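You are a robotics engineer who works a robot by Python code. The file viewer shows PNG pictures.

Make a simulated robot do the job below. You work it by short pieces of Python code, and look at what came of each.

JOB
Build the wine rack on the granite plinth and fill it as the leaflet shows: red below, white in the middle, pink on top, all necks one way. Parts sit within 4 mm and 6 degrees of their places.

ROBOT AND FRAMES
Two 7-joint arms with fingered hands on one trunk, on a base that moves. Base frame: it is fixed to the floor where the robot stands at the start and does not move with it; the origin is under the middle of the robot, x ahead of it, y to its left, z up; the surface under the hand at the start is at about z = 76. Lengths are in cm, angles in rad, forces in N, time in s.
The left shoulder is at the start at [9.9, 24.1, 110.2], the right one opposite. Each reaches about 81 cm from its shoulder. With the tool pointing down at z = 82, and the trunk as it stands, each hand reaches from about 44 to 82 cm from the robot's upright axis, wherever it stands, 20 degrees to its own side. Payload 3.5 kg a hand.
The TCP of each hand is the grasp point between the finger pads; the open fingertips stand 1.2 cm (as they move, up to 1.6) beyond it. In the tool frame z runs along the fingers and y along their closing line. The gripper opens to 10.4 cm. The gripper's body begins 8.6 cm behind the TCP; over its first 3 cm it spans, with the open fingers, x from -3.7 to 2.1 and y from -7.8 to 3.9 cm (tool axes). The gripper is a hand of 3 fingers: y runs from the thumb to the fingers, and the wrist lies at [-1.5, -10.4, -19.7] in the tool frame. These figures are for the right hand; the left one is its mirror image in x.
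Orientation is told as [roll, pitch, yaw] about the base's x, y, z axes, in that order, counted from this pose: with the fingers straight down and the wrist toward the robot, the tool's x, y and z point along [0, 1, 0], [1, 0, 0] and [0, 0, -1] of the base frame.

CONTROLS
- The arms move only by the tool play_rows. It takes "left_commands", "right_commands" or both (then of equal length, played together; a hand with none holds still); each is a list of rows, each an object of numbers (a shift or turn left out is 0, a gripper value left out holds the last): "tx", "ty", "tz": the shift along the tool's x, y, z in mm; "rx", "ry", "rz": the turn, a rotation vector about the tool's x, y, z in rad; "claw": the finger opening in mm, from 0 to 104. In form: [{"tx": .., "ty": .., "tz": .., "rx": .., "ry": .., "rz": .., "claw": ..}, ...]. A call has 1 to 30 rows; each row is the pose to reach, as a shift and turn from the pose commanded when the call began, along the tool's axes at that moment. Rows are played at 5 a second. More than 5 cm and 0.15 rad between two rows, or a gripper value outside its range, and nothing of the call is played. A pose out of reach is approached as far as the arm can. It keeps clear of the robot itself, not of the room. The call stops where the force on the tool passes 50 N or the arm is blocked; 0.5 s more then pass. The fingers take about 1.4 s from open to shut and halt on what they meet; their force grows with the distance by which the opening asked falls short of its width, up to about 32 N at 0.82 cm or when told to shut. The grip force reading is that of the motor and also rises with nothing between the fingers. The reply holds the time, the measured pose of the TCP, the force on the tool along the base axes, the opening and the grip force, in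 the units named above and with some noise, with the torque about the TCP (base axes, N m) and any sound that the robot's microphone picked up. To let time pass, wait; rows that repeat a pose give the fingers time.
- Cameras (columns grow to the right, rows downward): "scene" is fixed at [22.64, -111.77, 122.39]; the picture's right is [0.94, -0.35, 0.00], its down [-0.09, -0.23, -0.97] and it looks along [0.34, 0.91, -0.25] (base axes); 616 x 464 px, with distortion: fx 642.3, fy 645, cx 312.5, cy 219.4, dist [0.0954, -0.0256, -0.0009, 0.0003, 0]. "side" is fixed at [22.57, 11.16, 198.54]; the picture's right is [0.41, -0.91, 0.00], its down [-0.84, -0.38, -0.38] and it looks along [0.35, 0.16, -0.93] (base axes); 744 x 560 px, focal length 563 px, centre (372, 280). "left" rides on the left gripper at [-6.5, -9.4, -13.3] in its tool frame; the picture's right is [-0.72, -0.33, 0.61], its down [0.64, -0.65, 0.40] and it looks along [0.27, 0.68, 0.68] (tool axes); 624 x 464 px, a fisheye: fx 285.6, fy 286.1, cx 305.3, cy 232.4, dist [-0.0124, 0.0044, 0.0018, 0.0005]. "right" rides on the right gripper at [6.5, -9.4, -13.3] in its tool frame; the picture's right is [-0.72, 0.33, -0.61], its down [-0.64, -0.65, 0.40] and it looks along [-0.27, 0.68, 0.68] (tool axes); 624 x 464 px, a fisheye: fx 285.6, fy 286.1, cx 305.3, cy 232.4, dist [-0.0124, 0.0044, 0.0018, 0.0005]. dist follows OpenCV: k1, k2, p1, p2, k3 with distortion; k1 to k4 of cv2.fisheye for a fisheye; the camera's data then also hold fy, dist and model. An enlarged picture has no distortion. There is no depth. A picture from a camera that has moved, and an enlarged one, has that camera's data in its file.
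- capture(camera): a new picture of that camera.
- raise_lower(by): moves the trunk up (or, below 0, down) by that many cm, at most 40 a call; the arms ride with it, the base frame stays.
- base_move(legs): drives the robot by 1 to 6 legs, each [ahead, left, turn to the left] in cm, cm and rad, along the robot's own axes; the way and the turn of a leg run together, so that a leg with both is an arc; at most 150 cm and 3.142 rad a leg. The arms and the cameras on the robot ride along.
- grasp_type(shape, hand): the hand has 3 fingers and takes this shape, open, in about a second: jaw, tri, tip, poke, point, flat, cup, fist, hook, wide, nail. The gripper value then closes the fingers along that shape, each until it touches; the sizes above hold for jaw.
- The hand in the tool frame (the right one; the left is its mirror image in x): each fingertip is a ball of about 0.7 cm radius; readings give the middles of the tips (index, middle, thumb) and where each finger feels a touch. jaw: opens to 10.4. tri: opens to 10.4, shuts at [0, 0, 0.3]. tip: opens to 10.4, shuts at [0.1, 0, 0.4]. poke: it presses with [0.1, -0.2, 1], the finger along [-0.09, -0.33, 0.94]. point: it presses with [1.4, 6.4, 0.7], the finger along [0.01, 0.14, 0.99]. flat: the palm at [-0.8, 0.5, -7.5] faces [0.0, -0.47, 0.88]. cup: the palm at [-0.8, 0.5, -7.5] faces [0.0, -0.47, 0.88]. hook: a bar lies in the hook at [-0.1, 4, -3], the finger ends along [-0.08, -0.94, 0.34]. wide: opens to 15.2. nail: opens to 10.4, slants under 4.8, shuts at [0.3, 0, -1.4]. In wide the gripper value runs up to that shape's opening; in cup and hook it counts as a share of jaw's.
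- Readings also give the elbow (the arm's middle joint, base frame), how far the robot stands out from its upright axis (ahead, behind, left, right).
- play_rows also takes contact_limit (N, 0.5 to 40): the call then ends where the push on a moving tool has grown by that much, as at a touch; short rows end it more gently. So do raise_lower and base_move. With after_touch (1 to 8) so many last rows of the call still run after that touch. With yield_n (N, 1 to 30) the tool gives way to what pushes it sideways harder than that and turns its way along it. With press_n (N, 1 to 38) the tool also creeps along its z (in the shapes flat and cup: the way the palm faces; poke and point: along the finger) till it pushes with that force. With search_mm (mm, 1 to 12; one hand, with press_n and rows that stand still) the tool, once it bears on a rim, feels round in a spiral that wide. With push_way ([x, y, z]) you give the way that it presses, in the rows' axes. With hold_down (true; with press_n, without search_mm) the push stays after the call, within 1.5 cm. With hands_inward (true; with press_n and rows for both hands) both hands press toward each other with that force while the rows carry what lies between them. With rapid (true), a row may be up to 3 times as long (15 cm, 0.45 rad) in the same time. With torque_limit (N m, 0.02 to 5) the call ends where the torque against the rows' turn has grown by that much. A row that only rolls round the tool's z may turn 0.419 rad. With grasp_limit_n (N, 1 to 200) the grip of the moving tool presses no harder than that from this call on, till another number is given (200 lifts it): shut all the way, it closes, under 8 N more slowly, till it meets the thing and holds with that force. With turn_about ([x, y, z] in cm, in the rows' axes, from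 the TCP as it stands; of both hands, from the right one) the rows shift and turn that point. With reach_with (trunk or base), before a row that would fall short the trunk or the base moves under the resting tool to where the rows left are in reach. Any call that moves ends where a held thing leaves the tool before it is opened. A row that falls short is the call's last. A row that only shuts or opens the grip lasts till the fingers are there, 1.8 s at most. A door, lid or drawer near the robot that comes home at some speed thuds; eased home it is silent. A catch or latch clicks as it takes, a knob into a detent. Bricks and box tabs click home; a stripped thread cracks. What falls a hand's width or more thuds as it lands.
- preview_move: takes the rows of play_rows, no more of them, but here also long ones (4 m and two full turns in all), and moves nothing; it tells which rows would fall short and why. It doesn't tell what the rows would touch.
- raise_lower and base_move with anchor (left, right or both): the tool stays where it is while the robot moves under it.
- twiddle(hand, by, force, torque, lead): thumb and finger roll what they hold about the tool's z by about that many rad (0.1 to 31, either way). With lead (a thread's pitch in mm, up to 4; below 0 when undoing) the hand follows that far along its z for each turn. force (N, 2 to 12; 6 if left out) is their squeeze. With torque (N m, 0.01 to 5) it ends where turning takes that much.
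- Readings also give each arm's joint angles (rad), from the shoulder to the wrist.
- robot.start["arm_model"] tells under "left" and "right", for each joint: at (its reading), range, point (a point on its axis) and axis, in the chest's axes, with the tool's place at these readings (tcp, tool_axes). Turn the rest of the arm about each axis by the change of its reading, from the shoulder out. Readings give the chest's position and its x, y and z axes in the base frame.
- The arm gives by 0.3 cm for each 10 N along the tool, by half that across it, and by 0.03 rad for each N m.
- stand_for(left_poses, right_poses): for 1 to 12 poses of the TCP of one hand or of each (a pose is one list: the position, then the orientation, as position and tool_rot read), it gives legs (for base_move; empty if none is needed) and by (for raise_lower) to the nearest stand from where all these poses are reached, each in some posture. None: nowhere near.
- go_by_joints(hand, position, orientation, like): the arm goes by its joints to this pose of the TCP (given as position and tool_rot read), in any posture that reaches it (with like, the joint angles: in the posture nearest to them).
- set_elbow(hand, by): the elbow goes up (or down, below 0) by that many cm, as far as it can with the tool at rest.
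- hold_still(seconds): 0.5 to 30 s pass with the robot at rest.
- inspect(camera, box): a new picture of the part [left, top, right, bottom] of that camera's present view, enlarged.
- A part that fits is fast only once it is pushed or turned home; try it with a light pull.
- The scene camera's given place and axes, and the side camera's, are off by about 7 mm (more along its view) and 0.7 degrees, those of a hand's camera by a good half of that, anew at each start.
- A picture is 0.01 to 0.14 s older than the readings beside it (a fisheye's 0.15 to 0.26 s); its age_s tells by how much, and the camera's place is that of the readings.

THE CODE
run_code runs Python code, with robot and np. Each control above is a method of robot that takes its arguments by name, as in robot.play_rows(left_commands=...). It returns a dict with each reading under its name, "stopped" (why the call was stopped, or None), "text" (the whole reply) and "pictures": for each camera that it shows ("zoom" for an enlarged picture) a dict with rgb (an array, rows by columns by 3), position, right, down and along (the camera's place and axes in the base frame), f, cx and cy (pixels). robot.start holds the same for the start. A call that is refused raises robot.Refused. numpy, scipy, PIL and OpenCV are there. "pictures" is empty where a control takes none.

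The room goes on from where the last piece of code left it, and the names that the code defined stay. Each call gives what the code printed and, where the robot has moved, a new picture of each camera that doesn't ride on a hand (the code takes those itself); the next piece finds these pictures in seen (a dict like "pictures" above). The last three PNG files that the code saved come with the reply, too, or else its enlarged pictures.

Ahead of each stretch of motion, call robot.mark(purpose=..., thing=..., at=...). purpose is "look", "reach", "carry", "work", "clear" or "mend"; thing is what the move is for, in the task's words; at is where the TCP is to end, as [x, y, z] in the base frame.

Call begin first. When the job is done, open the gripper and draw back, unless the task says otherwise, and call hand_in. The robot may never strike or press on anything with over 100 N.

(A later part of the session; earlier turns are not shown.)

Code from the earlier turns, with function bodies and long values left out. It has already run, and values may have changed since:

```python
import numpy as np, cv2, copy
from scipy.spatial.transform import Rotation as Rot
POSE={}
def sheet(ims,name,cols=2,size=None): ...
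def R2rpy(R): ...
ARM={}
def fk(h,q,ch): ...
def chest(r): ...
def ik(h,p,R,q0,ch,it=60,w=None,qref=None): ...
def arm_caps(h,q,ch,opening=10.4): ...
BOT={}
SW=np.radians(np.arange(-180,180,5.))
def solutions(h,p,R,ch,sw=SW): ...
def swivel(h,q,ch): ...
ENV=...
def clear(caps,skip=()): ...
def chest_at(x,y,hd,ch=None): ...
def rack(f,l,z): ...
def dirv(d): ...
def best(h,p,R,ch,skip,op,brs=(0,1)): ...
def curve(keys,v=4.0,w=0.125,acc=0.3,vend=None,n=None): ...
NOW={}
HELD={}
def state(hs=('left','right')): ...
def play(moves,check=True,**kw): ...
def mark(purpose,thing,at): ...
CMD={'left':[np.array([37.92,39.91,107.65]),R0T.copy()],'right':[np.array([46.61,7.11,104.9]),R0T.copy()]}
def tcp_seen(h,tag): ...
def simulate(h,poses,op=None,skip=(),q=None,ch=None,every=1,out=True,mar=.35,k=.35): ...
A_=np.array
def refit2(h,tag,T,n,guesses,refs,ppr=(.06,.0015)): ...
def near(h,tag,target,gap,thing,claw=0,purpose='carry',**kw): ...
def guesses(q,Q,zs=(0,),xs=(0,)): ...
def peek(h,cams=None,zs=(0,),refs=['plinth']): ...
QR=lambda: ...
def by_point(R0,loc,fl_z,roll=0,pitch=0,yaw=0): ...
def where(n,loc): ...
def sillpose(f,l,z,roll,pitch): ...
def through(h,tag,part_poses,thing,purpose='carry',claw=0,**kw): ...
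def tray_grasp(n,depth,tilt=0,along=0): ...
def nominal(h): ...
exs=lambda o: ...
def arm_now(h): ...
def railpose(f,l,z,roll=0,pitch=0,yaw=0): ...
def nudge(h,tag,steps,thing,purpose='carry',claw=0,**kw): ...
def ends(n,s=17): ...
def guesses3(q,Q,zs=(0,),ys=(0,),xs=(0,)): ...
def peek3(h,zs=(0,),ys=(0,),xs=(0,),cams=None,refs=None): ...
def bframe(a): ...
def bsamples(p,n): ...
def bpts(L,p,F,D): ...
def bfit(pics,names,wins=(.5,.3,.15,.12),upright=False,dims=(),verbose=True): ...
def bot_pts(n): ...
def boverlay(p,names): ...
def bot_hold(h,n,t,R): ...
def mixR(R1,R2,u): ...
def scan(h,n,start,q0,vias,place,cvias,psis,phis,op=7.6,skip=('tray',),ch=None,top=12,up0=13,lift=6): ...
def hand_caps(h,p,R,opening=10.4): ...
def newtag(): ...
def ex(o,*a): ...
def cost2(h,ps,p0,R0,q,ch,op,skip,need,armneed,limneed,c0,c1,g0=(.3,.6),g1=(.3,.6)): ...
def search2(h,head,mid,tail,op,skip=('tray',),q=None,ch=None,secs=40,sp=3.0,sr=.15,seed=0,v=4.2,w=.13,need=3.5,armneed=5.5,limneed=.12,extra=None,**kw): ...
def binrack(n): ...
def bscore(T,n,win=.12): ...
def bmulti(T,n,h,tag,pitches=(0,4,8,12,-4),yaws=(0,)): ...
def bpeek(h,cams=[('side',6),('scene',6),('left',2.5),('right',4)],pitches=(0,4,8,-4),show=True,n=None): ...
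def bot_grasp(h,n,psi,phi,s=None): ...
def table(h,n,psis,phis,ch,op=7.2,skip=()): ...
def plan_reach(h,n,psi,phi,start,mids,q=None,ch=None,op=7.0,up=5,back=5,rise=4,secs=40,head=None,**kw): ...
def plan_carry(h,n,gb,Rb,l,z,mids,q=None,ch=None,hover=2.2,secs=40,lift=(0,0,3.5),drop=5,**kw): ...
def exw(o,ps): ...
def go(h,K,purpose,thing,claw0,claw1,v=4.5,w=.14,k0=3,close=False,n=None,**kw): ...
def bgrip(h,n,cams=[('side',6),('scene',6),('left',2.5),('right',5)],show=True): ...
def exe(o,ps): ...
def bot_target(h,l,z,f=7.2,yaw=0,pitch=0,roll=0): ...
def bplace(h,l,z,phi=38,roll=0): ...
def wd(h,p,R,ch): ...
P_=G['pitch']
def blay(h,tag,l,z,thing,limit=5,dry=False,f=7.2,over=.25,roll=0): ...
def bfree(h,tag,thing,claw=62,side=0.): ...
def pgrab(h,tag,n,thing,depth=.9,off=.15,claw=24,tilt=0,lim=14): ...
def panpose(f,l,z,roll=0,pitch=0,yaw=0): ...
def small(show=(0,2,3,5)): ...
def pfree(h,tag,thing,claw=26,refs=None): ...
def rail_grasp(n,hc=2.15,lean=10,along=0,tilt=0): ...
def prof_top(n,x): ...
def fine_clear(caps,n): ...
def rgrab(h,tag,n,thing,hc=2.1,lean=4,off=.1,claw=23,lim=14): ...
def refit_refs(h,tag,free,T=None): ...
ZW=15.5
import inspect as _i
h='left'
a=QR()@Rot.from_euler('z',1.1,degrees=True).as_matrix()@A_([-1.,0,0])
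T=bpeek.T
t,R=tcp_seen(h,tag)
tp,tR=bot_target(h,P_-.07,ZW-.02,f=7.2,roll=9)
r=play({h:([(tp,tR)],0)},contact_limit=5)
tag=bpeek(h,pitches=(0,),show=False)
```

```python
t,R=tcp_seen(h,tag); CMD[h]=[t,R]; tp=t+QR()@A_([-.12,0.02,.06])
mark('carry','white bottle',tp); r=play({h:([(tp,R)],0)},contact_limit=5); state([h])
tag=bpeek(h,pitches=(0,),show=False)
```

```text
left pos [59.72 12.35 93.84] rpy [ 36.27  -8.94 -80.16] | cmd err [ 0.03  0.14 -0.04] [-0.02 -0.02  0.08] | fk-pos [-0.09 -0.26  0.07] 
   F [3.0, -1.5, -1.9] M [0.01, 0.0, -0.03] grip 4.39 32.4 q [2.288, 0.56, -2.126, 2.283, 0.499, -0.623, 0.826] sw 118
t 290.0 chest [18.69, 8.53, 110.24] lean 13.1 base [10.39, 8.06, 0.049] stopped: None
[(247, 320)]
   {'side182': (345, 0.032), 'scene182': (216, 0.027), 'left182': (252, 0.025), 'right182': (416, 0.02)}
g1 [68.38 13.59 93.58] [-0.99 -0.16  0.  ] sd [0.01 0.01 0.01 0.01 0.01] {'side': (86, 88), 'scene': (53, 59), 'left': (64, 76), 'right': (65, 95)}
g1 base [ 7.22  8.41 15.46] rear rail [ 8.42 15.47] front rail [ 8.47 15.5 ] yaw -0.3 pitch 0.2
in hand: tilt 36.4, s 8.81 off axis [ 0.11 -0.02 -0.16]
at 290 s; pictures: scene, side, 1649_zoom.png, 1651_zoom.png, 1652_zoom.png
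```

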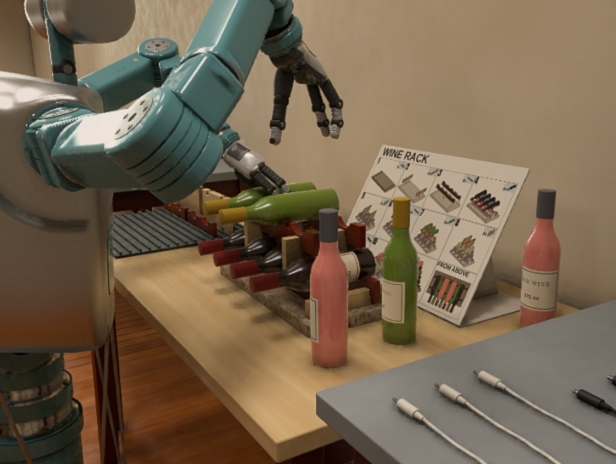

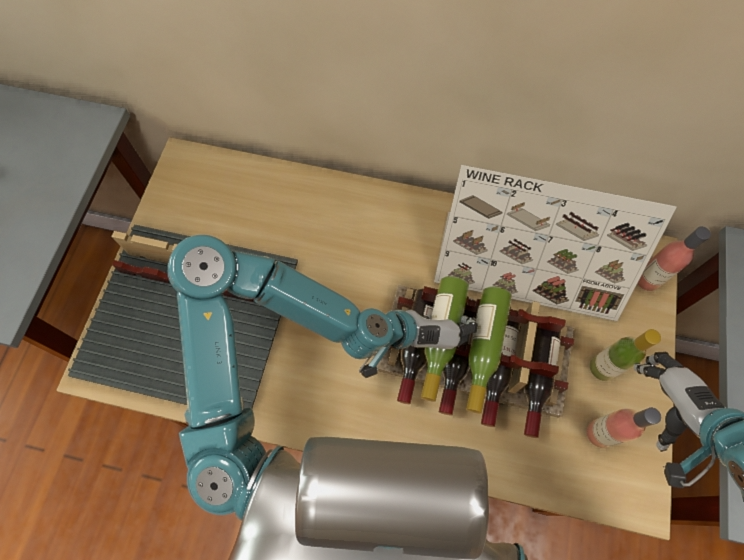

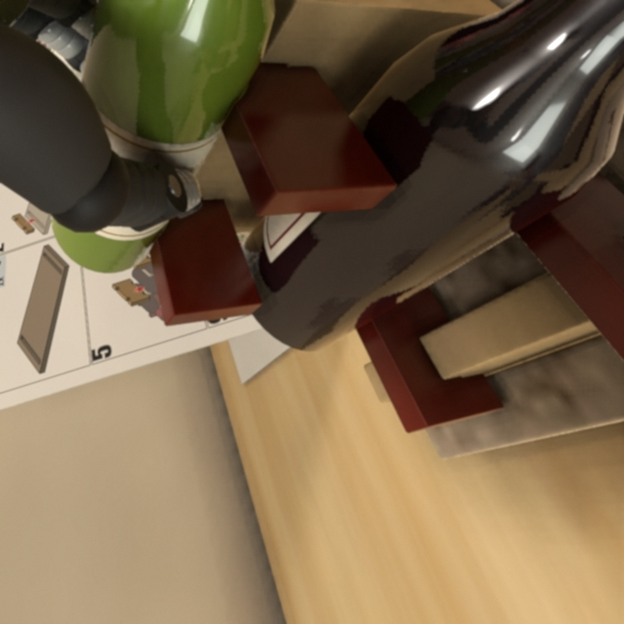

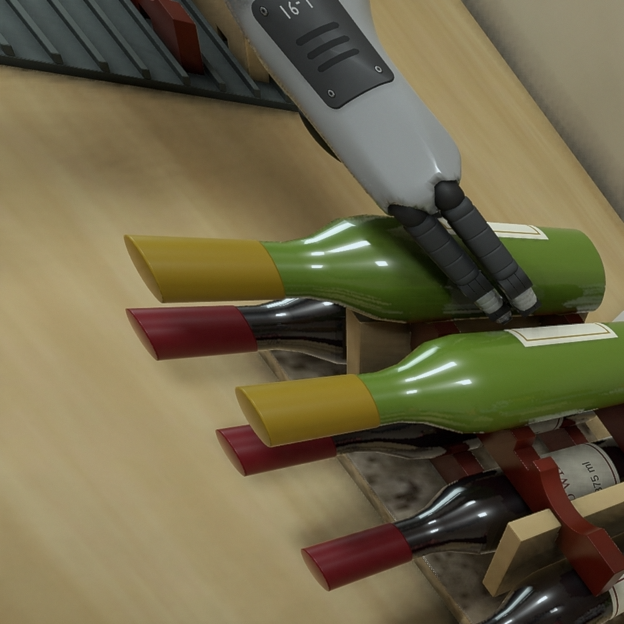

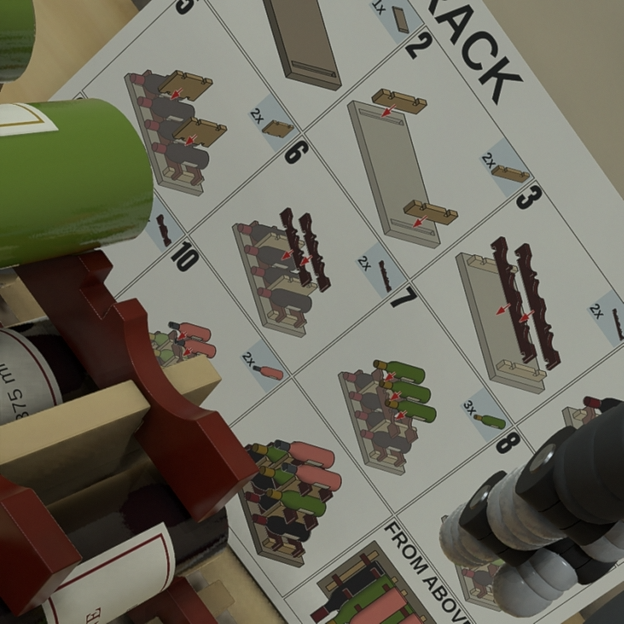

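```python
tag=bfree(h,tag,'white bottle',63)
```

```text
left pos [59.62 12.27 93.78] rpy [ 36.04  -9.   -80.21] | cmd err [-0.06  0.06 -0.01] [-0.03  0.08 -0.05] | fk-pos [-0.07 -0.13  0.14] 
   F [-0.3, 0.1, -0.7] M [-0.01, 0.01, 0.01] grip 6.51 0.0 q [2.288, 0.562, -2.126, 2.286, 0.499, -0.625, 0.826] sw 118
t 292.3 chest [18.66, 8.52, 110.25] lean 13.0 base [10.39, 8.06, 0.049] stopped: None
None [[-0.57, 3.99, 0.37], [1.07, 3.93, 0.37], [0.07, -3.97, 0.37]]
[(252, 316)]
   {'side183': (347, 0.031), 'scene183': (214, 0.026), 'left183': (247, 0.022), 'right183': (412, 0.02)}
g1 [68.35 13.58 93.58] [-0.99 -0.16  0.  ] sd [0.01 0.01 0.01 0.01 0.01] {'side': (88, 91), 'scene': (55, 60), 'left': (62, 74), 'right': (74, 89)}
g1 base [ 7.18  8.41 15.46] rear rail [ 8.42 15.47] front rail [ 8.47 15.5 ] yaw -0.3 pitch 0.2
(h, head, mid, tail, op, skip=('tray',), q=None, ch=None, secs=40, sp=3.0, sr=0.15, seed=0, v=4.2, w=0.13, need=3.5, armneed=5.5, limneed=0.12, extra=None, **kw)
(h, K, purpose, thing, claw0, claw1, v=4.5, w=0.14, k0=3, close=False, n=None, **kw)
(n, depth, tilt=0, along=0)
at 292 s; pictures: scene, side, 1663_zoom.png, 1665_zoom.png, 1666_zoom.png
```

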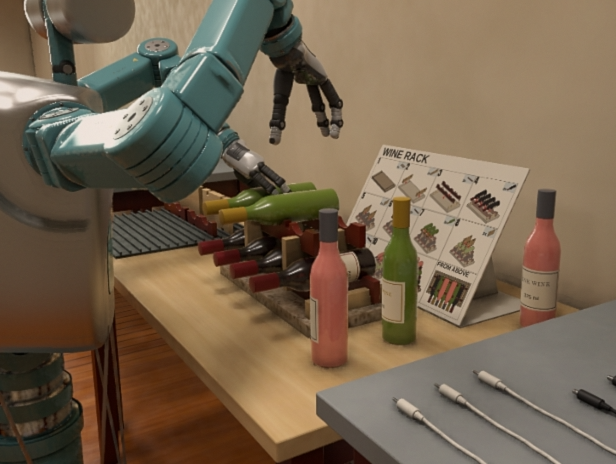

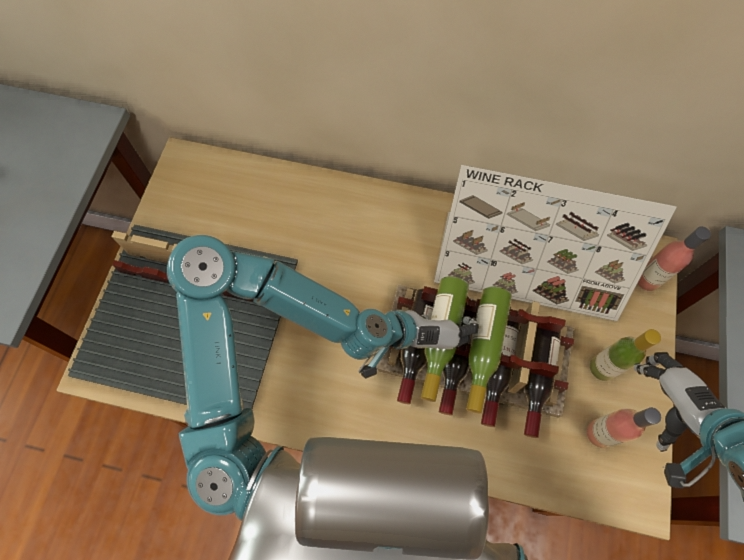

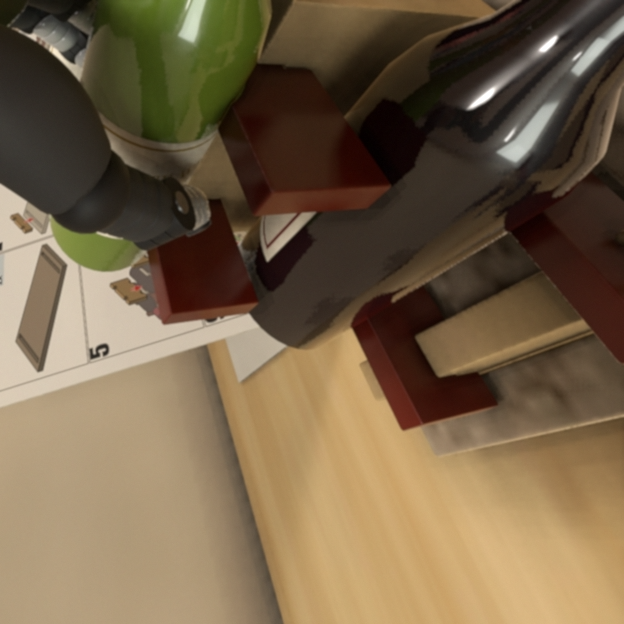

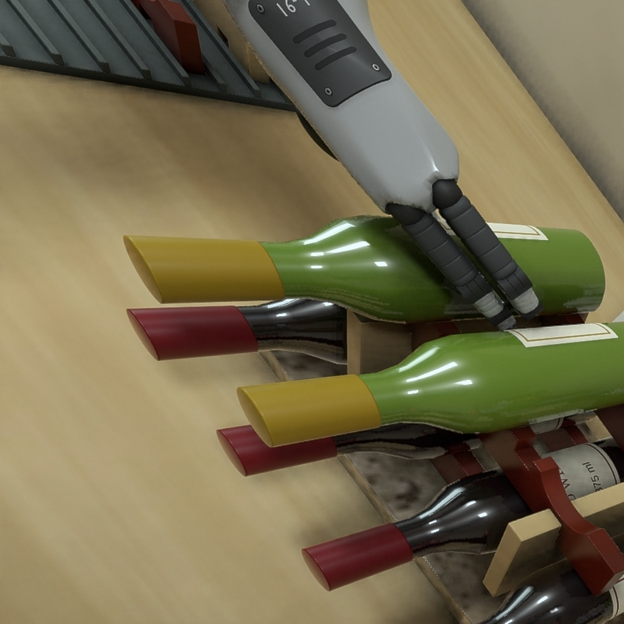

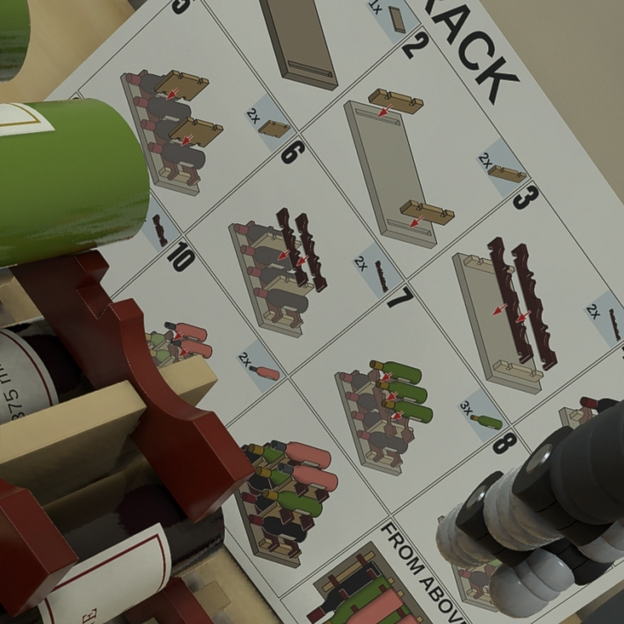

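```python
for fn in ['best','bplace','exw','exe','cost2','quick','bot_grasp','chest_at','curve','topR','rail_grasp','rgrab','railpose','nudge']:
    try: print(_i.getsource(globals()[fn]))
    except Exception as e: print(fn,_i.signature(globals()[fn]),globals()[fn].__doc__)
ch=chest(NOW)
table('right','g3',[40,50,60,70,80,90,100,110,120],[36,42],ch,op=7.6)
print(NOW['right_joint angles'], CMD['right'][0], np.degrees(R2rpy(CMD['right'][1])))
print(ARM['right']['rng'])
```

```text
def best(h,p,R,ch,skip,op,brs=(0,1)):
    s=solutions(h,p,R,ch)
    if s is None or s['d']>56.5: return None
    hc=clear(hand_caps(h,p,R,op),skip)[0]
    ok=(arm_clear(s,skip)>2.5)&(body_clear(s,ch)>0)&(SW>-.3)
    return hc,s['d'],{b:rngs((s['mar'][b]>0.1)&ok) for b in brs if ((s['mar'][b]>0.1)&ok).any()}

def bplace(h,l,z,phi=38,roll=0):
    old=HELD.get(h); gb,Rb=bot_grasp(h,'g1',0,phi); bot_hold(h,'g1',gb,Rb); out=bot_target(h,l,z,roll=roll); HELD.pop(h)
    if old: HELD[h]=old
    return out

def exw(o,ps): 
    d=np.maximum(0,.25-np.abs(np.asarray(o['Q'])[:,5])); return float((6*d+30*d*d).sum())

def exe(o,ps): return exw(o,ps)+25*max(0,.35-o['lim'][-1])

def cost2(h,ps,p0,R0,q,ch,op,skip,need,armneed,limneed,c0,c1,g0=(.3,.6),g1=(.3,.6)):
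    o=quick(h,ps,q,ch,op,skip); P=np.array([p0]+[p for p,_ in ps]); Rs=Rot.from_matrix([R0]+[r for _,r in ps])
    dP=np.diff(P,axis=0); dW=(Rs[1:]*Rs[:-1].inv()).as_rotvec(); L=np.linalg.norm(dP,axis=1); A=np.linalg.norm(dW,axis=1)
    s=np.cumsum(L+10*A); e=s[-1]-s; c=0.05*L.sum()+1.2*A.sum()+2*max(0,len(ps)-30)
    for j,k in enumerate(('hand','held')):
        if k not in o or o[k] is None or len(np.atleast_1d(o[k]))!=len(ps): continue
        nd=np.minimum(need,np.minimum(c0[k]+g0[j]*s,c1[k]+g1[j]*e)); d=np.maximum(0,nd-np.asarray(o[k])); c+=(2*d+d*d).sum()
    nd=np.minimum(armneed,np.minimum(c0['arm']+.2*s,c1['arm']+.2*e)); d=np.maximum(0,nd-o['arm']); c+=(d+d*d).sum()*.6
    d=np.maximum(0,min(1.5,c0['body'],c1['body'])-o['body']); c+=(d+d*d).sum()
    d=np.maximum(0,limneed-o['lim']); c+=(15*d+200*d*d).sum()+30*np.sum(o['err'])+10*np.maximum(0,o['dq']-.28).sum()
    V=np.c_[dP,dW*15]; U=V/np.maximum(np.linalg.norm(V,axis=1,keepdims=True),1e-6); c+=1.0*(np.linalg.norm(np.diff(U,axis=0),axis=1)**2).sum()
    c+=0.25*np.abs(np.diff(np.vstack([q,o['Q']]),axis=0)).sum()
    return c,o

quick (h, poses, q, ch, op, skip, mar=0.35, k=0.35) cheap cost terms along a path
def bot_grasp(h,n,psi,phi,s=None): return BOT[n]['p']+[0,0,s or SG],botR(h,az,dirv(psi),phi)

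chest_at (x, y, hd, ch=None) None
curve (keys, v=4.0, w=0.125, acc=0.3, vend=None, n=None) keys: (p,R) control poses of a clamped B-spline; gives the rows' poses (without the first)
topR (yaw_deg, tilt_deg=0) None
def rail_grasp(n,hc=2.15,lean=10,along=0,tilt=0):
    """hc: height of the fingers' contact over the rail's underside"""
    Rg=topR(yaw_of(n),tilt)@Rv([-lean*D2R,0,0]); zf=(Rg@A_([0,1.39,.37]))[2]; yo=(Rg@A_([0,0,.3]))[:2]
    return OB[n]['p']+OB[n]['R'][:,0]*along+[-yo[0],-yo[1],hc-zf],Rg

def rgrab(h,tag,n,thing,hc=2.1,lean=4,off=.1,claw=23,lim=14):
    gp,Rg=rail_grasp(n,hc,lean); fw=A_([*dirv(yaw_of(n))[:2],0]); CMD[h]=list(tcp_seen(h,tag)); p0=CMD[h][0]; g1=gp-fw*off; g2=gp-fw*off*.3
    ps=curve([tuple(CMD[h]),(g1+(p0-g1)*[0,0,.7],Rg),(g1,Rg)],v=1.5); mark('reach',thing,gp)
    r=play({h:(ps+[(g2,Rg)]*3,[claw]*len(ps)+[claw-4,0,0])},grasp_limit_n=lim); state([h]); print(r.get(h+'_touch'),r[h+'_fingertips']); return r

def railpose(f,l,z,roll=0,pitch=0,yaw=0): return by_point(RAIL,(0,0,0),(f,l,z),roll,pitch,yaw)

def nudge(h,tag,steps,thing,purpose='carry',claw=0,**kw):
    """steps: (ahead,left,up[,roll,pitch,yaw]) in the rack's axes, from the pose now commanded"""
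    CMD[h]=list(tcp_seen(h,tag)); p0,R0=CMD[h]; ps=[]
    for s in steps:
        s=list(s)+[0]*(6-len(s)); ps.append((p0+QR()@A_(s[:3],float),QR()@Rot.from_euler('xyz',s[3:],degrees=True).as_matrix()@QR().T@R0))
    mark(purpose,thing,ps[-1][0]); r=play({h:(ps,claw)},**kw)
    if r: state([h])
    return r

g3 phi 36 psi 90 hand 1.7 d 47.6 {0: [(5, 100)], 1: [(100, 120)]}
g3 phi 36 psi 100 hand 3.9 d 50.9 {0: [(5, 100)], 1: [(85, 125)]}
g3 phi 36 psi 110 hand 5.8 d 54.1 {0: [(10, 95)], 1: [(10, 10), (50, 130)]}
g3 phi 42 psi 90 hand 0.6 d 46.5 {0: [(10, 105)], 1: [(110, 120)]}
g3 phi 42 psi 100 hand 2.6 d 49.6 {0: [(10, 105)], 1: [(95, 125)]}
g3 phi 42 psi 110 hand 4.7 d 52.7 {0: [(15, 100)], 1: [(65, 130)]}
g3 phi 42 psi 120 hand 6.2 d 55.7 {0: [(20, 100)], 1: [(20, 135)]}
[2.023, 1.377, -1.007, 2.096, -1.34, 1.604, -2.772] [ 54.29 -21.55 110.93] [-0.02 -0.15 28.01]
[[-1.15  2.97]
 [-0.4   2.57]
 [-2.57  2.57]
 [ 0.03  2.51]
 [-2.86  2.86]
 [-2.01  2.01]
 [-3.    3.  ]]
at 292 s; pictures: none, as the robot has not moved
```

```python
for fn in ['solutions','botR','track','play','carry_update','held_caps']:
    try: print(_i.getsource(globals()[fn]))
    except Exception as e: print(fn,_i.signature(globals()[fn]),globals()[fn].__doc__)
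for phi in (30,36,42,48):
  for roll in (6,10,14):
    tp,tR=bplace('right',-8.57,ZW,phi=phi,roll=roll); print(phi,roll,np.round(tp,1),np.round(np.degrees(R2rpy(tR))),best('right',tp,tR,ch,('g3',),5.4))
print(ENV if not isinstance(ENV,dict) else {k:v for k,v in ENV.items()})
print(swivel('right',np.array(NOW['right_joint angles']),ch))
```

```text
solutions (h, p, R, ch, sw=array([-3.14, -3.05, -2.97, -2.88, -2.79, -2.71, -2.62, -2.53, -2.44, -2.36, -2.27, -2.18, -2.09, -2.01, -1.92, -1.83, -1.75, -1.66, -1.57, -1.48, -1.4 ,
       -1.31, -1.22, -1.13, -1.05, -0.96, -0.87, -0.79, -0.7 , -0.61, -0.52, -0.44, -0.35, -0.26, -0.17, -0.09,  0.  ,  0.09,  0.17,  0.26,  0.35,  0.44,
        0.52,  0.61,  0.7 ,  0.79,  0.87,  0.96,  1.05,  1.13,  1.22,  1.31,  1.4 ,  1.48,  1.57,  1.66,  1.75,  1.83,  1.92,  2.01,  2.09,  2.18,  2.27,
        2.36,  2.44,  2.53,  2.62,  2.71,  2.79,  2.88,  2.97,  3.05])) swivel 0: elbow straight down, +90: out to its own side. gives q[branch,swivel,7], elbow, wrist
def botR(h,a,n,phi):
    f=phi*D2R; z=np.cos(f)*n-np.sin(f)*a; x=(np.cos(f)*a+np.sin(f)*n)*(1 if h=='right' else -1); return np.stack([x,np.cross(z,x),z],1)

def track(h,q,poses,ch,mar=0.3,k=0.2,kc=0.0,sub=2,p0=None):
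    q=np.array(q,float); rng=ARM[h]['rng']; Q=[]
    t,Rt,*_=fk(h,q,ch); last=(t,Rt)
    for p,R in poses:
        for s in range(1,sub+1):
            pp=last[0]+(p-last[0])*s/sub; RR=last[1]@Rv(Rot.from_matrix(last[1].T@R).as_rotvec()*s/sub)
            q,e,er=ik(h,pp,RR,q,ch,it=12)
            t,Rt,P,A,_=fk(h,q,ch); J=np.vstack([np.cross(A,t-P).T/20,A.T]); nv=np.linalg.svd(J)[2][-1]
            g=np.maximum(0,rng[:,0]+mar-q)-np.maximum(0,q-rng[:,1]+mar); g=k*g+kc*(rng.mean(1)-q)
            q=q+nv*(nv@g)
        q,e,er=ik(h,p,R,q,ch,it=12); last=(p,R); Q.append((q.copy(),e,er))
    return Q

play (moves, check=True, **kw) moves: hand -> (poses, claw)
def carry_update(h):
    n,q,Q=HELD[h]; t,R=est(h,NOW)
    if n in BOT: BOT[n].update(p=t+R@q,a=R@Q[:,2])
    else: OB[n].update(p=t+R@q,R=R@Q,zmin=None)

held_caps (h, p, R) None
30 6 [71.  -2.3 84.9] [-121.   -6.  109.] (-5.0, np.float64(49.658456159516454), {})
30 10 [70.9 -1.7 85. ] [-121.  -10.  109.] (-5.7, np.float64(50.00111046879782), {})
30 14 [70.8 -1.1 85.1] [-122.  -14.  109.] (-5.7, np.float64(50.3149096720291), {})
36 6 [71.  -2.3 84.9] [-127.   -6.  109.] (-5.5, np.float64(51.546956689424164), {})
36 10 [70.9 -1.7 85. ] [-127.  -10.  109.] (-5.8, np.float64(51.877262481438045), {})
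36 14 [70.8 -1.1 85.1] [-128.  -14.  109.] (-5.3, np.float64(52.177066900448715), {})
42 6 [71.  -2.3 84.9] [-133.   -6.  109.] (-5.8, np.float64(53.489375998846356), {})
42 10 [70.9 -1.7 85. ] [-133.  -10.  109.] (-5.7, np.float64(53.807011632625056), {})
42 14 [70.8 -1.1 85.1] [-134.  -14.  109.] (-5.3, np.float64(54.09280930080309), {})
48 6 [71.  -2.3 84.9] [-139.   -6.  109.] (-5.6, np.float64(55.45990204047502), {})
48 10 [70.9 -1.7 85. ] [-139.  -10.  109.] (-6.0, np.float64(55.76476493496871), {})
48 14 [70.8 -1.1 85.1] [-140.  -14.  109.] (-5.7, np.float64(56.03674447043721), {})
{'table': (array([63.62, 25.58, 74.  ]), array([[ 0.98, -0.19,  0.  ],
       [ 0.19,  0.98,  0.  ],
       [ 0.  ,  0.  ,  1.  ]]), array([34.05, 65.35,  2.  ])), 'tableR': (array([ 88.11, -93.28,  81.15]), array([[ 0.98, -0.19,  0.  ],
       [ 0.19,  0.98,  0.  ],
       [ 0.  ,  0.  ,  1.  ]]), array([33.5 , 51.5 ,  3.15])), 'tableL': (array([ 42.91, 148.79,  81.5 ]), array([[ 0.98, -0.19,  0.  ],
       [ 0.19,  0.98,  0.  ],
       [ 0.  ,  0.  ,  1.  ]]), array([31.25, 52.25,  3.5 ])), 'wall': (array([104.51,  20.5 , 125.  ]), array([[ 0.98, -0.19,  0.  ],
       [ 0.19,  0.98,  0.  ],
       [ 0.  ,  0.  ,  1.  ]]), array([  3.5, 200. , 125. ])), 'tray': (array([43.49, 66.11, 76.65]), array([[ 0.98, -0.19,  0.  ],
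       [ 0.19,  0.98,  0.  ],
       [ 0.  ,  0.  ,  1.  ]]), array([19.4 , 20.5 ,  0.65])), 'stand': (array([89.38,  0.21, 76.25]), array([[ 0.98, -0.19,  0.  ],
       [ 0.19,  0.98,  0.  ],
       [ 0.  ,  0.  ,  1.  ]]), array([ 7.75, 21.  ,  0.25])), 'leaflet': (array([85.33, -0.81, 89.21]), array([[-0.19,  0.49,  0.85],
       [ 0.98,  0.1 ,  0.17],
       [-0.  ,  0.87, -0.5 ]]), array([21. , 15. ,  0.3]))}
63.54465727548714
at 292 s; pictures: none, as the robot has not moved
```

```python
def bplace(h,l,z,phi=38,roll=0):
    old=HELD.get(h); BOT['_t']=dict(p=A_([0,0,-500.]),a=A_([0,0,1.])); gb,Rb=bot_grasp(h,'_t',0,phi); bot_hold(h,'_t',gb,Rb); out=bot_target(h,l,z,roll=roll); HELD.pop(h); BOT.pop('_t')
    if old: HELD[h]=old
    return out
for phi in (30,36,42,48):
  for roll in (6,10,14):
    tp,tR=bplace('right',-8.57,ZW,phi=phi,roll=roll); print(phi,roll,np.round(tp,1),np.round(np.degrees(R2rpy(tR))),best('right',tp,tR,ch,('g3',),5.4))
print(BOT.keys())
```

```text
30 6 [62.6 -4.6 93.6] [-30.  -6. 100.] (0.6, np.float64(34.411473646536066), {0: [(60, 115)], 1: [(60, 115)]})
30 10 [62.6 -4.6 93.6] [-30. -10. 100.] (0.8, np.float64(34.70602593473211), {0: [(65, 115)], 1: [(65, 115)]})
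30 14 [62.6 -4.6 93.6] [-30. -14. 100.] (0.9, np.float64(35.04064545237593), {0: [(70, 110)], 1: [(70, 115)]})
36 6 [62.6 -4.6 93.6] [-36.  -6. 100.] (0.6, np.float64(32.62634115576885), {0: [(10, 20), (55, 115)], 1: [(10, 20), (55, 115)]})
36 10 [62.6 -4.6 93.6] [-36. -10. 100.] (0.7, np.float64(32.940030611763206), {0: [(5, 10), (60, 115)], 1: [(5, 10), (60, 115)]})
36 14 [62.6 -4.6 93.6] [-36. -14. 100.] (0.9, np.float64(33.293131330271066), {0: [(70, 110)], 1: [(70, 110)]})
42 6 [62.6 -4.6 93.6] [-42.  -6. 100.] (0.6, np.float64(30.990629957740175), {0: [(5, 110)], 1: [(5, 110)]})
42 10 [62.6 -4.6 93.6] [-42. -10. 100.] (0.7, np.float64(31.324658791804968), {0: [(10, 110)], 1: [(10, 110)]})
42 14 [62.6 -4.6 93.6] [-42. -14. 100.] (0.8, np.float64(31.69666561465618), {0: [(65, 110)], 1: [(65, 110)]})
48 6 [62.6 -4.6 93.6] [-48.  -6. 100.] (0.6, np.float64(29.548479394270455), {0: [(15, 110)], 1: [(15, 110)]})
48 10 [62.6 -4.6 93.6] [-48. -10. 100.] (0.7, np.float64(29.903369549507804), {0: [(15, 110)], 1: [(15, 105)]})
48 14 [62.6 -4.6 93.6] [-48. -14. 100.] (0.8, np.float64(30.293920776342322), {0: [(15, 110)], 1: [(15, 105)]})
dict_keys(['r1', 'r2', 'r3', 'r4', 'g1', 'g2', 'g3', 'p1', 'p2'])
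at 292 s; pictures: none, as the robot has not moved
```

```python
def showsol(h,p,R,ch,sws=(30,50,70,90,110)):
    s=solutions(h,p,R,ch)
    for b in (0,1):
        for sw in sws:
            i=int(np.argmin(abs(np.degrees(SW)-sw))); print('  b',b,'sw',sw,np.round(s['q'][b,i],2),'mar %.2f'%s['mar'][b,i])
print(solutions('right',*bot_grasp('right','g3',100,36),ch).keys())
print('grasp'); showsol('right',*bot_grasp('right','g3',100,38),ch)
print('put'); showsol('right',*bplace('right',-8.57,ZW,38,10),ch)
print('now'); showsol('right',*CMD['right'],ch)
```

```text
dict_keys(['q', 'E', 'E4', 'W', 'S', 'mar', 'd'])
grasp
  b 0 sw 30 [ 0.72  0.65  0.11  1.25  1.5  -1.42 -0.02] mar 0.59
  b 0 sw 50 [ 0.73  0.85 -0.19  1.25  1.78 -1.21 -0.03] mar 0.80
  b 0 sw 70 [ 0.86  1.03 -0.58  1.25  2.09 -1.01 -0.11] mar 0.77
  b 0 sw 90 [ 1.18  1.15 -1.16  1.25  2.48 -0.85 -0.29] mar 0.39
  b 0 sw 110 [ 1.67  1.16 -1.9   1.25  2.94 -0.76 -0.55] mar -0.08
  b 1 sw 30 [ 0.72  0.65  0.11  1.25 -1.65  1.42  3.13] mar -0.12
  b 1 sw 50 [ 0.73  0.85 -0.19  1.25 -1.36  1.21  3.11] mar -0.11
  b 1 sw 70 [ 0.86  1.03 -0.58  1.25 -1.05  1.01  3.03] mar -0.02
  b 1 sw 90 [ 1.18  1.15 -1.16  1.25 -0.66  0.85  2.85] mar 0.15
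  b 1 sw 110 [ 1.67  1.16 -1.9   1.25 -0.2   0.76  2.59] mar 0.41
put
  b 0 sw 30 [ 0.71  0.53 -0.12  2.16  1.29 -1.47 -1.08] mar 0.35
  b 0 sw 50 [ 0.8   0.82 -0.36  2.16  1.41 -1.16 -1.01] mar 0.35
  b 0 sw 70 [ 1.07  1.07 -0.77  2.16  1.54 -0.85 -0.97] mar 0.35
  b 0 sw 90 [ 1.72  1.2  -1.54  2.16  1.7  -0.53 -1.  ] mar 0.35
  b 0 sw 110 [ 2.39  1.08 -2.34  2.16  2.12 -0.23 -1.29] mar 0.22
  b 1 sw 30 [ 0.71  0.53 -0.12  2.16 -1.86  1.47  2.06] mar 0.35
  b 1 sw 50 [ 0.8   0.82 -0.36  2.16 -1.73  1.16  2.13] mar 0.35
  b 1 sw 70 [ 1.07  1.07 -0.77  2.16 -1.6   0.85  2.17] mar 0.35
  b 1 sw 90 [ 1.72  1.2  -1.54  2.16 -1.44  0.53  2.14] mar 0.35
  b 1 sw 110 [ 2.39  1.08 -2.34  2.16 -1.02  0.23  1.85] mar 0.22
now
  b 0 sw 30 [ 1.39  0.94 -0.08  2.1   1.55 -2.12  0.43] mar -0.12
  b 0 sw 50 [ 1.54  1.22 -0.41  2.1   1.7  -1.81  0.41] mar 0.19
  b 0 sw 70 [ 2.52  1.4  -1.56  2.1   1.85 -1.51  0.35] mar 0.42
  b 0 sw 90 [ 3.52  1.22 -2.73  2.1   2.03 -1.22  0.23] mar -0.55
  b 0 sw 110 [ 3.67  0.94 -3.06  2.1   2.28 -0.95  0.04] mar -0.71
  b 1 sw 30 [ 1.39  0.94 -0.08  2.1  -1.59  2.12 -2.71] mar -0.12
  b 1 sw 50 [ 1.54  1.22 -0.41  2.1  -1.44  1.81 -2.73] mar 0.19
  b 1 sw 70 [ 2.52  1.4  -1.56  2.1  -1.29  1.51 -2.8 ] mar 0.21
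  b 1 sw 90 [ 3.52  1.22 -2.73  2.1  -1.11  1.22 -2.91] mar -0.55
  b 1 sw 110 [ 3.67  0.94 -3.06  2.1  -0.86  0.95 -3.11] mar -0.71
at 292 s; pictures: none, as the robot has not moved
```

```python
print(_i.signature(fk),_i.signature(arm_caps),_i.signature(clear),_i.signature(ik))
hr='right'; q0=np.array(NOW['right_joint angles'])
def solq(h,p,R,ch,b,sw):
    s=solutions(h,p,R,ch); i=int(np.argmin(abs(np.degrees(SW)-sw))); q,e,er=ik(h,p,R,s['q'][b,i].copy(),ch,it=30); return q
def jsim(h,q0,q1,ch,op=7.6,n=12,skip=(),out=True):
    t0=fk(h,q0,ch)[0]; t1=fk(h,q1,ch)[0]; W=[99,99,0,999]
    for u in np.linspace(0,1,n+1):
        q=q0+(q1-q0)*u; t,R,*_=fk(h,q,ch); caps=arm_caps(h,q,ch,op); a=clear(caps[:5],skip); b=clear(caps[5:],skip)
        d=t1-t0; s=np.clip((t-t0)@d/(d@d),0,1); dev=np.linalg.norm(t-t0-s*d)
        W=[min(W[0],a[0]),min(W[1],b[0]),max(W[2],dev),min(W[3],t[2])]
        if out: print(round(u,2),np.round(t,1),np.round(R[:,2],2),a,b,'dev %.1f'%dev)
    return np.round(W,1)
gb,Rb=bot_grasp(hr,'g3',103,38)
pre=gb-dirv(103)*9+[0,0,7]
for sw in (40,60,80):
    q1=solq(hr,pre,Rb,ch,0,sw); print(sw,np.round(q1,2),jsim(hr,q0,q1,ch,out=(sw==60)))
```

```text
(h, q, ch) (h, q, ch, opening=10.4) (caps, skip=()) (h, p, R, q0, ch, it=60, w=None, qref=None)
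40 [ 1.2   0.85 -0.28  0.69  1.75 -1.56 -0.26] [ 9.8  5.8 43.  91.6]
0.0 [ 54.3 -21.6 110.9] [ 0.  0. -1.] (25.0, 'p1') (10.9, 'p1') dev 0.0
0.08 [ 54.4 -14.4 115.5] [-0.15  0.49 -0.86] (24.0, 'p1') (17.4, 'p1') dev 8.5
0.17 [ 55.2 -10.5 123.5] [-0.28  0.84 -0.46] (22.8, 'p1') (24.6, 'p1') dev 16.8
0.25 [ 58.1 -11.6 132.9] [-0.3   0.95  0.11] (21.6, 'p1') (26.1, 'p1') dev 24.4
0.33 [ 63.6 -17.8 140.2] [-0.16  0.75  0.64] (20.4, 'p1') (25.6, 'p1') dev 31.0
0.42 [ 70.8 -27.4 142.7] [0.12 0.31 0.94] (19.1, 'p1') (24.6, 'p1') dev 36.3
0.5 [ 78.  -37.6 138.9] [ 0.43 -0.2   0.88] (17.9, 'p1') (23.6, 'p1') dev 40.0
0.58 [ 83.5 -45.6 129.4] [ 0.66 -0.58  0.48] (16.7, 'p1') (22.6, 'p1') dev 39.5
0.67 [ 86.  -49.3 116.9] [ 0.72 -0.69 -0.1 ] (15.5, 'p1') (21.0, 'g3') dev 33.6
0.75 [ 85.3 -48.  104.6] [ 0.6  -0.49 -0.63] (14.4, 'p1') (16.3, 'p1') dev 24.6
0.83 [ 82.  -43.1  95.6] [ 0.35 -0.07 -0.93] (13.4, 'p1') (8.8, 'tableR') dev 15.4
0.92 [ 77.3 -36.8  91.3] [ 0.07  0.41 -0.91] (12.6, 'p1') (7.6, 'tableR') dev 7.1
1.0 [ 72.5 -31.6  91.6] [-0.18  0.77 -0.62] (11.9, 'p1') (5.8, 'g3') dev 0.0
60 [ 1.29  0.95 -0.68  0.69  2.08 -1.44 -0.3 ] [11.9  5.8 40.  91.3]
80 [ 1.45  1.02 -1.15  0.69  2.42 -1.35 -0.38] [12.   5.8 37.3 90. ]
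at 292 s; pictures: none, as the robot has not moved
```

```python
for psi,back,upz in ((100,5,6),(103,8,8),(108,6,8)):
  gb,Rb=bot_grasp(hr,'g3',psi,38); pre=gb-dirv(psi)*back+[0,0,upz]
  for sw in (90,105,120):
    q1=solq(hr,pre,Rb,ch,1,sw); print(psi,sw,np.round(q1,2),jsim(hr,q0,q1,ch,out=(sw==105 and psi==100)))
print(robot.start['right_joint angles'] if 'right_joint angles' in robot.start else robot.start.keys())
```

```text
100 90 [ 1.43  1.19 -1.3   1.1  -0.61  1.04  2.86] [11.  -1.5  9.7 90.6]
0.0 [ 54.3 -21.6 110.9] [ 0.  0. -1.] (25.0, 'p1') (10.9, 'p1') dev 0.0
0.08 [ 55.1 -18.9 110.4] [-0.19  0.36 -0.91] (23.7, 'p1') (10.3, 'p1') dev 2.9
0.17 [ 57.  -16.9 110.4] [-0.24  0.69 -0.69] (22.0, 'p1') (10.1, 'p1') dev 5.3
0.25 [ 59.8 -16.  110.3] [-0.11  0.9  -0.42] (20.3, 'p1') (8.5, 'p1') dev 7.4
0.33 [ 63.1 -16.3 109.4] [ 0.15  0.97 -0.21] (18.5, 'p1') (6.4, 'g3') dev 8.8
0.42 [ 66.2 -17.6 107.4] [ 0.45  0.88 -0.15] (16.8, 'p1') (5.1, 'g3') dev 9.3
0.5 [ 68.6 -19.5 104.4] [ 0.67  0.7  -0.24] (15.2, 'p1') (4.0, 'g3') dev 8.6
0.58 [ 69.8 -21.5 100.9] [ 0.74  0.49 -0.45] (13.9, 'p1') (2.3, 'g3') dev 6.8
0.67 [ 70.  -23.3  97.5] [ 0.63  0.34 -0.69] (12.9, 'p1') (2.2, 'g3') dev 4.6
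0.75 [ 69.7 -24.5  94.7] [ 0.39  0.3  -0.87] (12.5, 'p1') (0.0, 'g3') dev 2.7
0.83 [ 69.5 -25.4  92.7] [ 0.12  0.39 -0.92] (12.5, 'p1') (-2.3, 'g3') dev 1.7
0.92 [ 70.  -26.3  91.4] [-0.09  0.57 -0.82] (13.1, 'p1') (-0.3, 'g3') dev 1.2
1.0 [ 71.3 -27.8  90.6] [-0.14  0.78 -0.62] (11.0, 'tableR') (2.6, 'g3') dev 0.0
100 105 [ 1.78  1.19 -1.85  1.1  -0.31  0.98  2.71] [11.  -2.3  9.3 90.6]
100 120 [ 2.06  1.12 -2.34  1.1   0.01  0.96  2.54] [11.  -1.5  9.9 90.6]
103 90 [ 1.57  1.08 -1.41  0.8  -0.55  1.26  2.76] [13.  -1.5  9.7 92.6]
103 105 [ 1.78  1.08 -1.84  0.8  -0.28  1.22  2.66] [13.  -1.7  9.  92.6]
103 120 [ 1.96  1.03 -2.24  0.8  -0.    1.2   2.55] [13.  -1.7  9.2 92.2]
108 90 [ 1.6   1.02 -1.44  0.75 -0.55  1.32  2.72] [13.  -1.8  9.6 92.6]
108 105 [ 1.77  1.01 -1.83  0.75 -0.28  1.28  2.63] [13.  -1.3  8.8 92.6]
108 120 [ 1.92  0.97 -2.2   0.75 -0.01  1.27  2.53] [12.7 -2.1  8.8 92.2]
[1.97, -0.012, -1.255, 1.723, -2.018, 1.925, -1.564]
at 292 s; pictures: none, as the robot has not moved
```

```python
print('p1'); table('right','p1',[50,60,70,80,90,100,110,120],[38],ch,op=7.6,skip=('g3',))
for l,roll in((4.2,0),(-4.3,10)):
    tp,tR=bplace('right',l,24.67,38,roll); print(l,best('right',tp,tR,ch,(),5.4)); showsol('right',tp,tR,ch,(50,70,90))
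print('p2')
for st in [(10.4,8.06,.05),(13,-2,.17),(15,-8,0.1),(17,-14,0.0),(18,-20,.2),(17,-10,-.2)]:
    c2=chest_at(*st); print(st,np.round(c2[0],1) if isinstance(c2,(tuple,list)) else c2); table('right','p2',[0,10,20,30,40,50,60,70,80,90],[38],c2,op=7.6,skip=('g3','p1'))
    tp,tR=bplace('right',-4.3,24.67,38,10); print('   put',best('right',tp,tR,c2,(),5.4))
```

```text
p1
p1 phi 38 psi 50 hand 6.7 d 27.2 {0: [(-15, 95)], 1: [(-15, 85)]}
p1 phi 38 psi 60 hand 6.7 d 30.0 {0: [(-15, 95)], 1: [(-10, 95)]}
p1 phi 38 psi 70 hand 6.7 d 33.0 {0: [(-10, 95)], 1: [(0, 95)]}
p1 phi 38 psi 80 hand 6.7 d 36.1 {0: [(-5, 100)], 1: [(15, 80)]}
p1 phi 38 psi 90 hand 6.7 d 39.2 {0: [(5, 100)], 1: [(100, 100)]}
p1 phi 38 psi 100 hand 6.7 d 42.2 {0: [(10, 105)], 1: [(90, 105)]}
p1 phi 38 psi 110 hand 6.7 d 45.0 {0: [(20, 105)], 1: [(75, 110)]}
p1 phi 38 psi 120 hand 6.3 d 47.6 {0: [(25, 105)], 1: [(55, 115)]}
4.2 (4.8, np.float64(32.946112151607615), {0: [(25, 35), (65, 140)], 1: [(25, 35), (65, 140)]})
  b 0 sw 50 [ 1.38  0.43 -0.73  2.14  1.15 -1.51 -0.52] mar 0.37
  b 0 sw 70 [ 1.65  0.61 -1.05  2.14  1.28 -1.22 -0.41] mar 0.37
  b 0 sw 90 [ 2.    0.71 -1.46  2.14  1.38 -0.91 -0.32] mar 0.37
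  b 1 sw 50 [ 1.38  0.43 -0.73  2.14 -1.99  1.51  2.62] mar 0.37
  b 1 sw 70 [ 1.65  0.61 -1.05  2.14 -1.86  1.22  2.73] mar 0.27
  b 1 sw 90 [ 2.    0.71 -1.46  2.14 -1.76  0.91  2.82] mar 0.18
-4.3 (5.4, np.float64(32.22970794376605), {0: [(10, 20), (45, 120)], 1: [(10, 20), (45, 120)]})
  b 0 sw 50 [ 1.2   0.75 -0.52  2.17  1.43 -1.27 -0.72] mar 0.34
  b 0 sw 70 [ 1.5   0.98 -0.94  2.17  1.56 -0.95 -0.69] mar 0.34
  b 0 sw 90 [ 2.05  1.07 -1.59  2.17  1.73 -0.64 -0.72] mar 0.34
  b 1 sw 50 [ 1.2   0.75 -0.52  2.17 -1.71  1.27  2.42] mar 0.34
  b 1 sw 70 [ 1.5   0.98 -0.94  2.17 -1.58  0.95  2.45] mar 0.34
  b 1 sw 90 [ 2.05  1.07 -1.59  2.17 -1.41  0.64  2.42] mar 0.34
p2
(10.4, 8.06, 0.05) [ 18.2   8.1 110.7]
   put (5.4, np.float64(33.82808452993861), {0: [(10, 120)], 1: [(10, 125)]})
(13, -2, 0.17) [ 20.8  -2.  110.7]
p2 phi 38 psi 20 hand 0.6 d 55.4 {0: [(-15, 125)], 1: [(-15, 15), (95, 135)]}
p2 phi 38 psi 30 hand 1.6 d 54.8 {0: [(-15, 125)], 1: [(-15, -10), (90, 135)]}
p2 phi 38 psi 40 hand 2.5 d 55.1 {0: [(-15, 130)], 1: [(65, 135)]}
p2 phi 38 psi 50 hand 3.0 d 56.1 {0: [(-15, 135)], 1: [(10, 135)]}
   put (5.4, np.float64(33.051489540881434), {0: [(5, 10), (55, 145)], 1: [(5, 10), (55, 85), (130, 130), (140, 145)]})
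(15, -8, 0.1) [ 22.8  -8.  110.7]
p2 phi 38 psi 20 hand 0.6 d 54.2 {0: [(-15, 110)], 1: [(-15, 25), (100, 135)]}
p2 phi 38 psi 30 hand 1.6 d 53.3 {0: [(-15, 115)], 1: [(-15, 5), (100, 135)]}
p2 phi 38 psi 40 hand 2.5 d 53.2 {0: [(-15, 120)], 1: [(95, 135)]}
p2 phi 38 psi 50 hand 3.0 d 53.8 {0: [(-15, 125)], 1: [(40, 130)]}
p2 phi 38 psi 60 hand 3.4 d 55.2 {0: [(-15, 125), (135, 135)], 1: [(-5, 125), (135, 135)]}
   put (5.4, np.float64(33.80135425875766), {0: [(5, 5), (60, 155)], 1: [(5, 5), (60, 65), (115, 135), (150, 155)]})
(17, -14, 0.0) [ 24.8 -14.  110.7]
p2 phi 38 psi 20 hand 0.6 d 53.8 {0: [(-10, 105)], 1: [(-10, 30), (95, 135)]}
p2 phi 38 psi 30 hand 1.6 d 52.5 {0: [(-15, 110)], 1: [(-15, 15), (100, 135)]}
p2 phi 38 psi 40 hand 2.5 d 52.0 {0: [(-15, 115)], 1: [(105, 135)]}
p2 phi 38 psi 50 hand 3.0 d 52.2 {0: [(-15, 120)], 1: [(85, 130)]}
p2 phi 38 psi 60 hand 3.4 d 53.2 {0: [(-15, 120)], 1: [(15, 120)]}
p2 phi 38 psi 70 hand 4.0 d 55.0 {0: [(-15, 120), (130, 135)], 1: [(-15, 120), (130, 135)]}
   put (5.4, np.float64(35.68777348853421), {0: [(60, 160)], 1: [(105, 145), (160, 160)]})
(18, -20, 0.2) [ 25.8 -20.  110.7]
p2 phi 38 psi 20 hand 0.6 d 54.8 {0: [(5, 100)], 1: [(5, 30), (95, 140)]}
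p2 phi 38 psi 30 hand 1.6 d 53.2 {0: [(-5, 105)], 1: [(-5, 25), (100, 135)]}
p2 phi 38 psi 40 hand 2.5 d 52.3 {0: [(-10, 115)], 1: [(-10, 0), (100, 135)]}
p2 phi 38 psi 50 hand 3.0 d 52.2 {0: [(-15, 15), (40, 120)], 1: [(100, 135)]}
p2 phi 38 psi 60 hand 3.4 d 52.8 {0: [(-15, 10), (35, 120)], 1: [(45, 120)]}
p2 phi 38 psi 70 hand 4.0 d 54.2 {0: [(-15, 125), (135, 135)], 1: [(-5, 120)]}
p2 phi 38 psi 80 hand 4.3 d 56.2 {0: [(-15, 110), (130, 135)], 1: [(-10, 105), (125, 135)]}
   put (5.4, np.float64(39.058085901745066), {0: [(55, 165)], 1: [(100, 150)]})
(17, -10, -0.2) [ 24.8 -10.  110.7]
p2 phi 38 psi 20 hand 0.6 d 52.8 {0: [(-15, 105)], 1: [(-15, 25), (100, 135)]}
p2 phi 38 psi 30 hand 1.6 d 51.8 {0: [(-15, 110)], 1: [(-15, 5), (105, 135)]}
p2 phi 38 psi 40 hand 2.5 d 51.5 {0: [(-15, 115)], 1: [(105, 135)]}
p2 phi 38 psi 50 hand 3.0 d 52.0 {0: [(-15, 120)], 1: [(65, 120)]}
p2 phi 38 psi 60 hand 3.4 d 53.3 {0: [(-15, 120), (135, 135)], 1: [(5, 120)]}
p2 phi 38 psi 70 hand 4.0 d 55.2 {0: [(-15, 115), (130, 135)], 1: [(-15, 115), (125, 135)]}
   put (5.4, np.float64(33.35497893923978), {0: [(60, 155)], 1: [(105, 140), (155, 155)]})
at 292 s; pictures: none, as the robot has not moved
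```

```python
h='left'; t,R=CMD[h]; left=QR()[:,1]
for n in ('panA1','panB1'):
    for tilt in (0,):
        gp,Rg=tray_grasp(n,.9,tilt); print(n,np.round(gp,1),np.round(np.degrees(R2rpy(Rg))),best(h,gp,Rg,ch,(n,'tray'),2.4)); showsol(h,gp,Rg,ch,(30,60,90))
gp,Rg=tray_grasp('panA1',.9,0); pre=gp+[0,0,3]
K=search2(h,[(t,R),(t+[0,0,6]+left*.3,R)],[(A_([58,35,104.]),mixR(R,Rg,.5))],[(pre+[0,0,6],Rg),(pre,Rg)],6.3,secs=30,v=4.5,w=.14,extra=exw,limneed=.2)
ps=curve(K,v=4.5,w=.14); q=simulate(h,ps,[6.3]*4+[2.4]*(len(ps)-4),every=2); print(simulate.W)
```

```text
panA1 [56.7 58.7 85.4] [ 0.  0. 11.] (4.0, np.float64(37.316698586365675), {0: [(0, 90)], 1: [(5, 5), (50, 90)]})
  b 0 sw 30 [ 0.4   0.69  0.43  1.95  0.7  -1.66  0.04] mar 0.35
  b 0 sw 60 [ 0.17  1.08  0.3   1.95  0.95 -1.33  0.35] mar 0.56
  b 0 sw 90 [-0.45  1.47  0.58  1.95  1.12 -0.94  0.6 ] mar 0.56
  b 1 sw 30 [ 0.4   0.69  0.43  1.95 -2.44  1.66 -3.1 ] mar -0.10
  b 1 sw 60 [ 0.17  1.08  0.3   1.95 -2.19  1.33 -2.8 ] mar 0.21
  b 1 sw 90 [-0.45  1.47  0.58  1.95 -2.02  0.94 -2.55] mar 0.46
panB1 [52.8 78.3 85.4] [ 0.  0. 11.] (4.0, np.float64(50.80601886163032), {0: [(-15, 95)], 1: [(-5, 95)]})
  b 0 sw 30 [ 0.5   0.96  0.6   1.22  0.92 -1.46 -0.5 ] mar 0.54
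  b 0 sw 60 [ 0.2   1.21  0.43  1.22  1.31 -1.19 -0.36] mar 0.82
  b 0 sw 90 [-0.45  1.47  0.63  1.22  1.72 -0.88 -0.34] mar 0.70
  b 1 sw 30 [ 0.5   0.96  0.6   1.22 -2.22  1.46  2.64] mar 0.36
  b 1 sw 60 [ 0.2   1.21  0.43  1.22 -1.84  1.19  2.78] mar 0.22
  b 1 sw 90 [-0.45  1.47  0.63  1.22 -1.42  0.88  2.8 ] mar 0.20
cost 22.5 -> 7.7 in 43 rounds {'hand': 0.2, 'held': 99, 'arm': 12.7, 'body': 12.3} {'hand': 2.8, 'held': 99, 'arm': 19.0, 'body': 22.9}
   via [ 62.1  18.8 107.5] [ 17. -16. -38.]
1 [59.6 12.3 94.7] sw 118 [ 2.32  0.57 -2.13  2.29  0.53 -0.61  0.82] (13.3, 'g1') (0.2, 'g1') 
3 [ 60.   13.5 100. ] sw 122 [ 2.51  0.59 -2.13  2.28  0.77 -0.58  0.82] (17.6, 'g1') (3.3, 'g1') 
5 [ 60.9  15.9 103.9] sw 122 [ 2.63  0.62 -2.12  2.26  0.99 -0.66  0.92] (21.2, 'g1') (6.6, 'g1') 
7 [ 61.2  20.8 105. ] sw 119 [ 2.68  0.73 -2.13  2.27  1.12 -0.78  0.99] (23.9, 'g1') (9.4, 'g1') 
9 [ 60.6  29.  103.8] sw 110 [ 2.7   0.95 -2.18  2.3   1.2  -0.91  0.97] (27.0, 'g1') (14.0, 'mid1') 
11 [ 59.6  37.6 101.3] sw 98 [ 2.7   1.22 -2.22  2.3   1.23 -1.02  0.86] (28.9, 'table') (17.9, 'panA1') 
13 [58.4 46.  98.3] sw 88 [ 2.66  1.45 -2.22  2.22  1.25 -1.11  0.71] (28.0, 'panA1') (11.3, 'panA1') 
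15 [57.4 53.8 94.5] sw 84 [ 2.61  1.6  -2.23  2.08  1.24 -1.14  0.59] (24.7, 'panA1') (7.0, 'panA1') 
17 [56.8 58.1 90.5] sw 85 [ 2.54  1.65 -2.26  1.98  1.21 -1.07  0.56] (21.1, 'panA1') (3.1, 'panA1') 
19 [56.7 58.7 88.4] sw 88 [ 2.47  1.65 -2.26  1.96  1.19 -1.01  0.57] (19.2, 'panA1') (1.3, 'panA1') 
{'arm': (13.3, 'g1'), 'hand': (0.2, 'g1'), 'held': (99, ''), 'short': 0, 'lim': 0.2, 'sw': 88, 'n': 19}
at 292 s; pictures: none, as the robot has not moved
```

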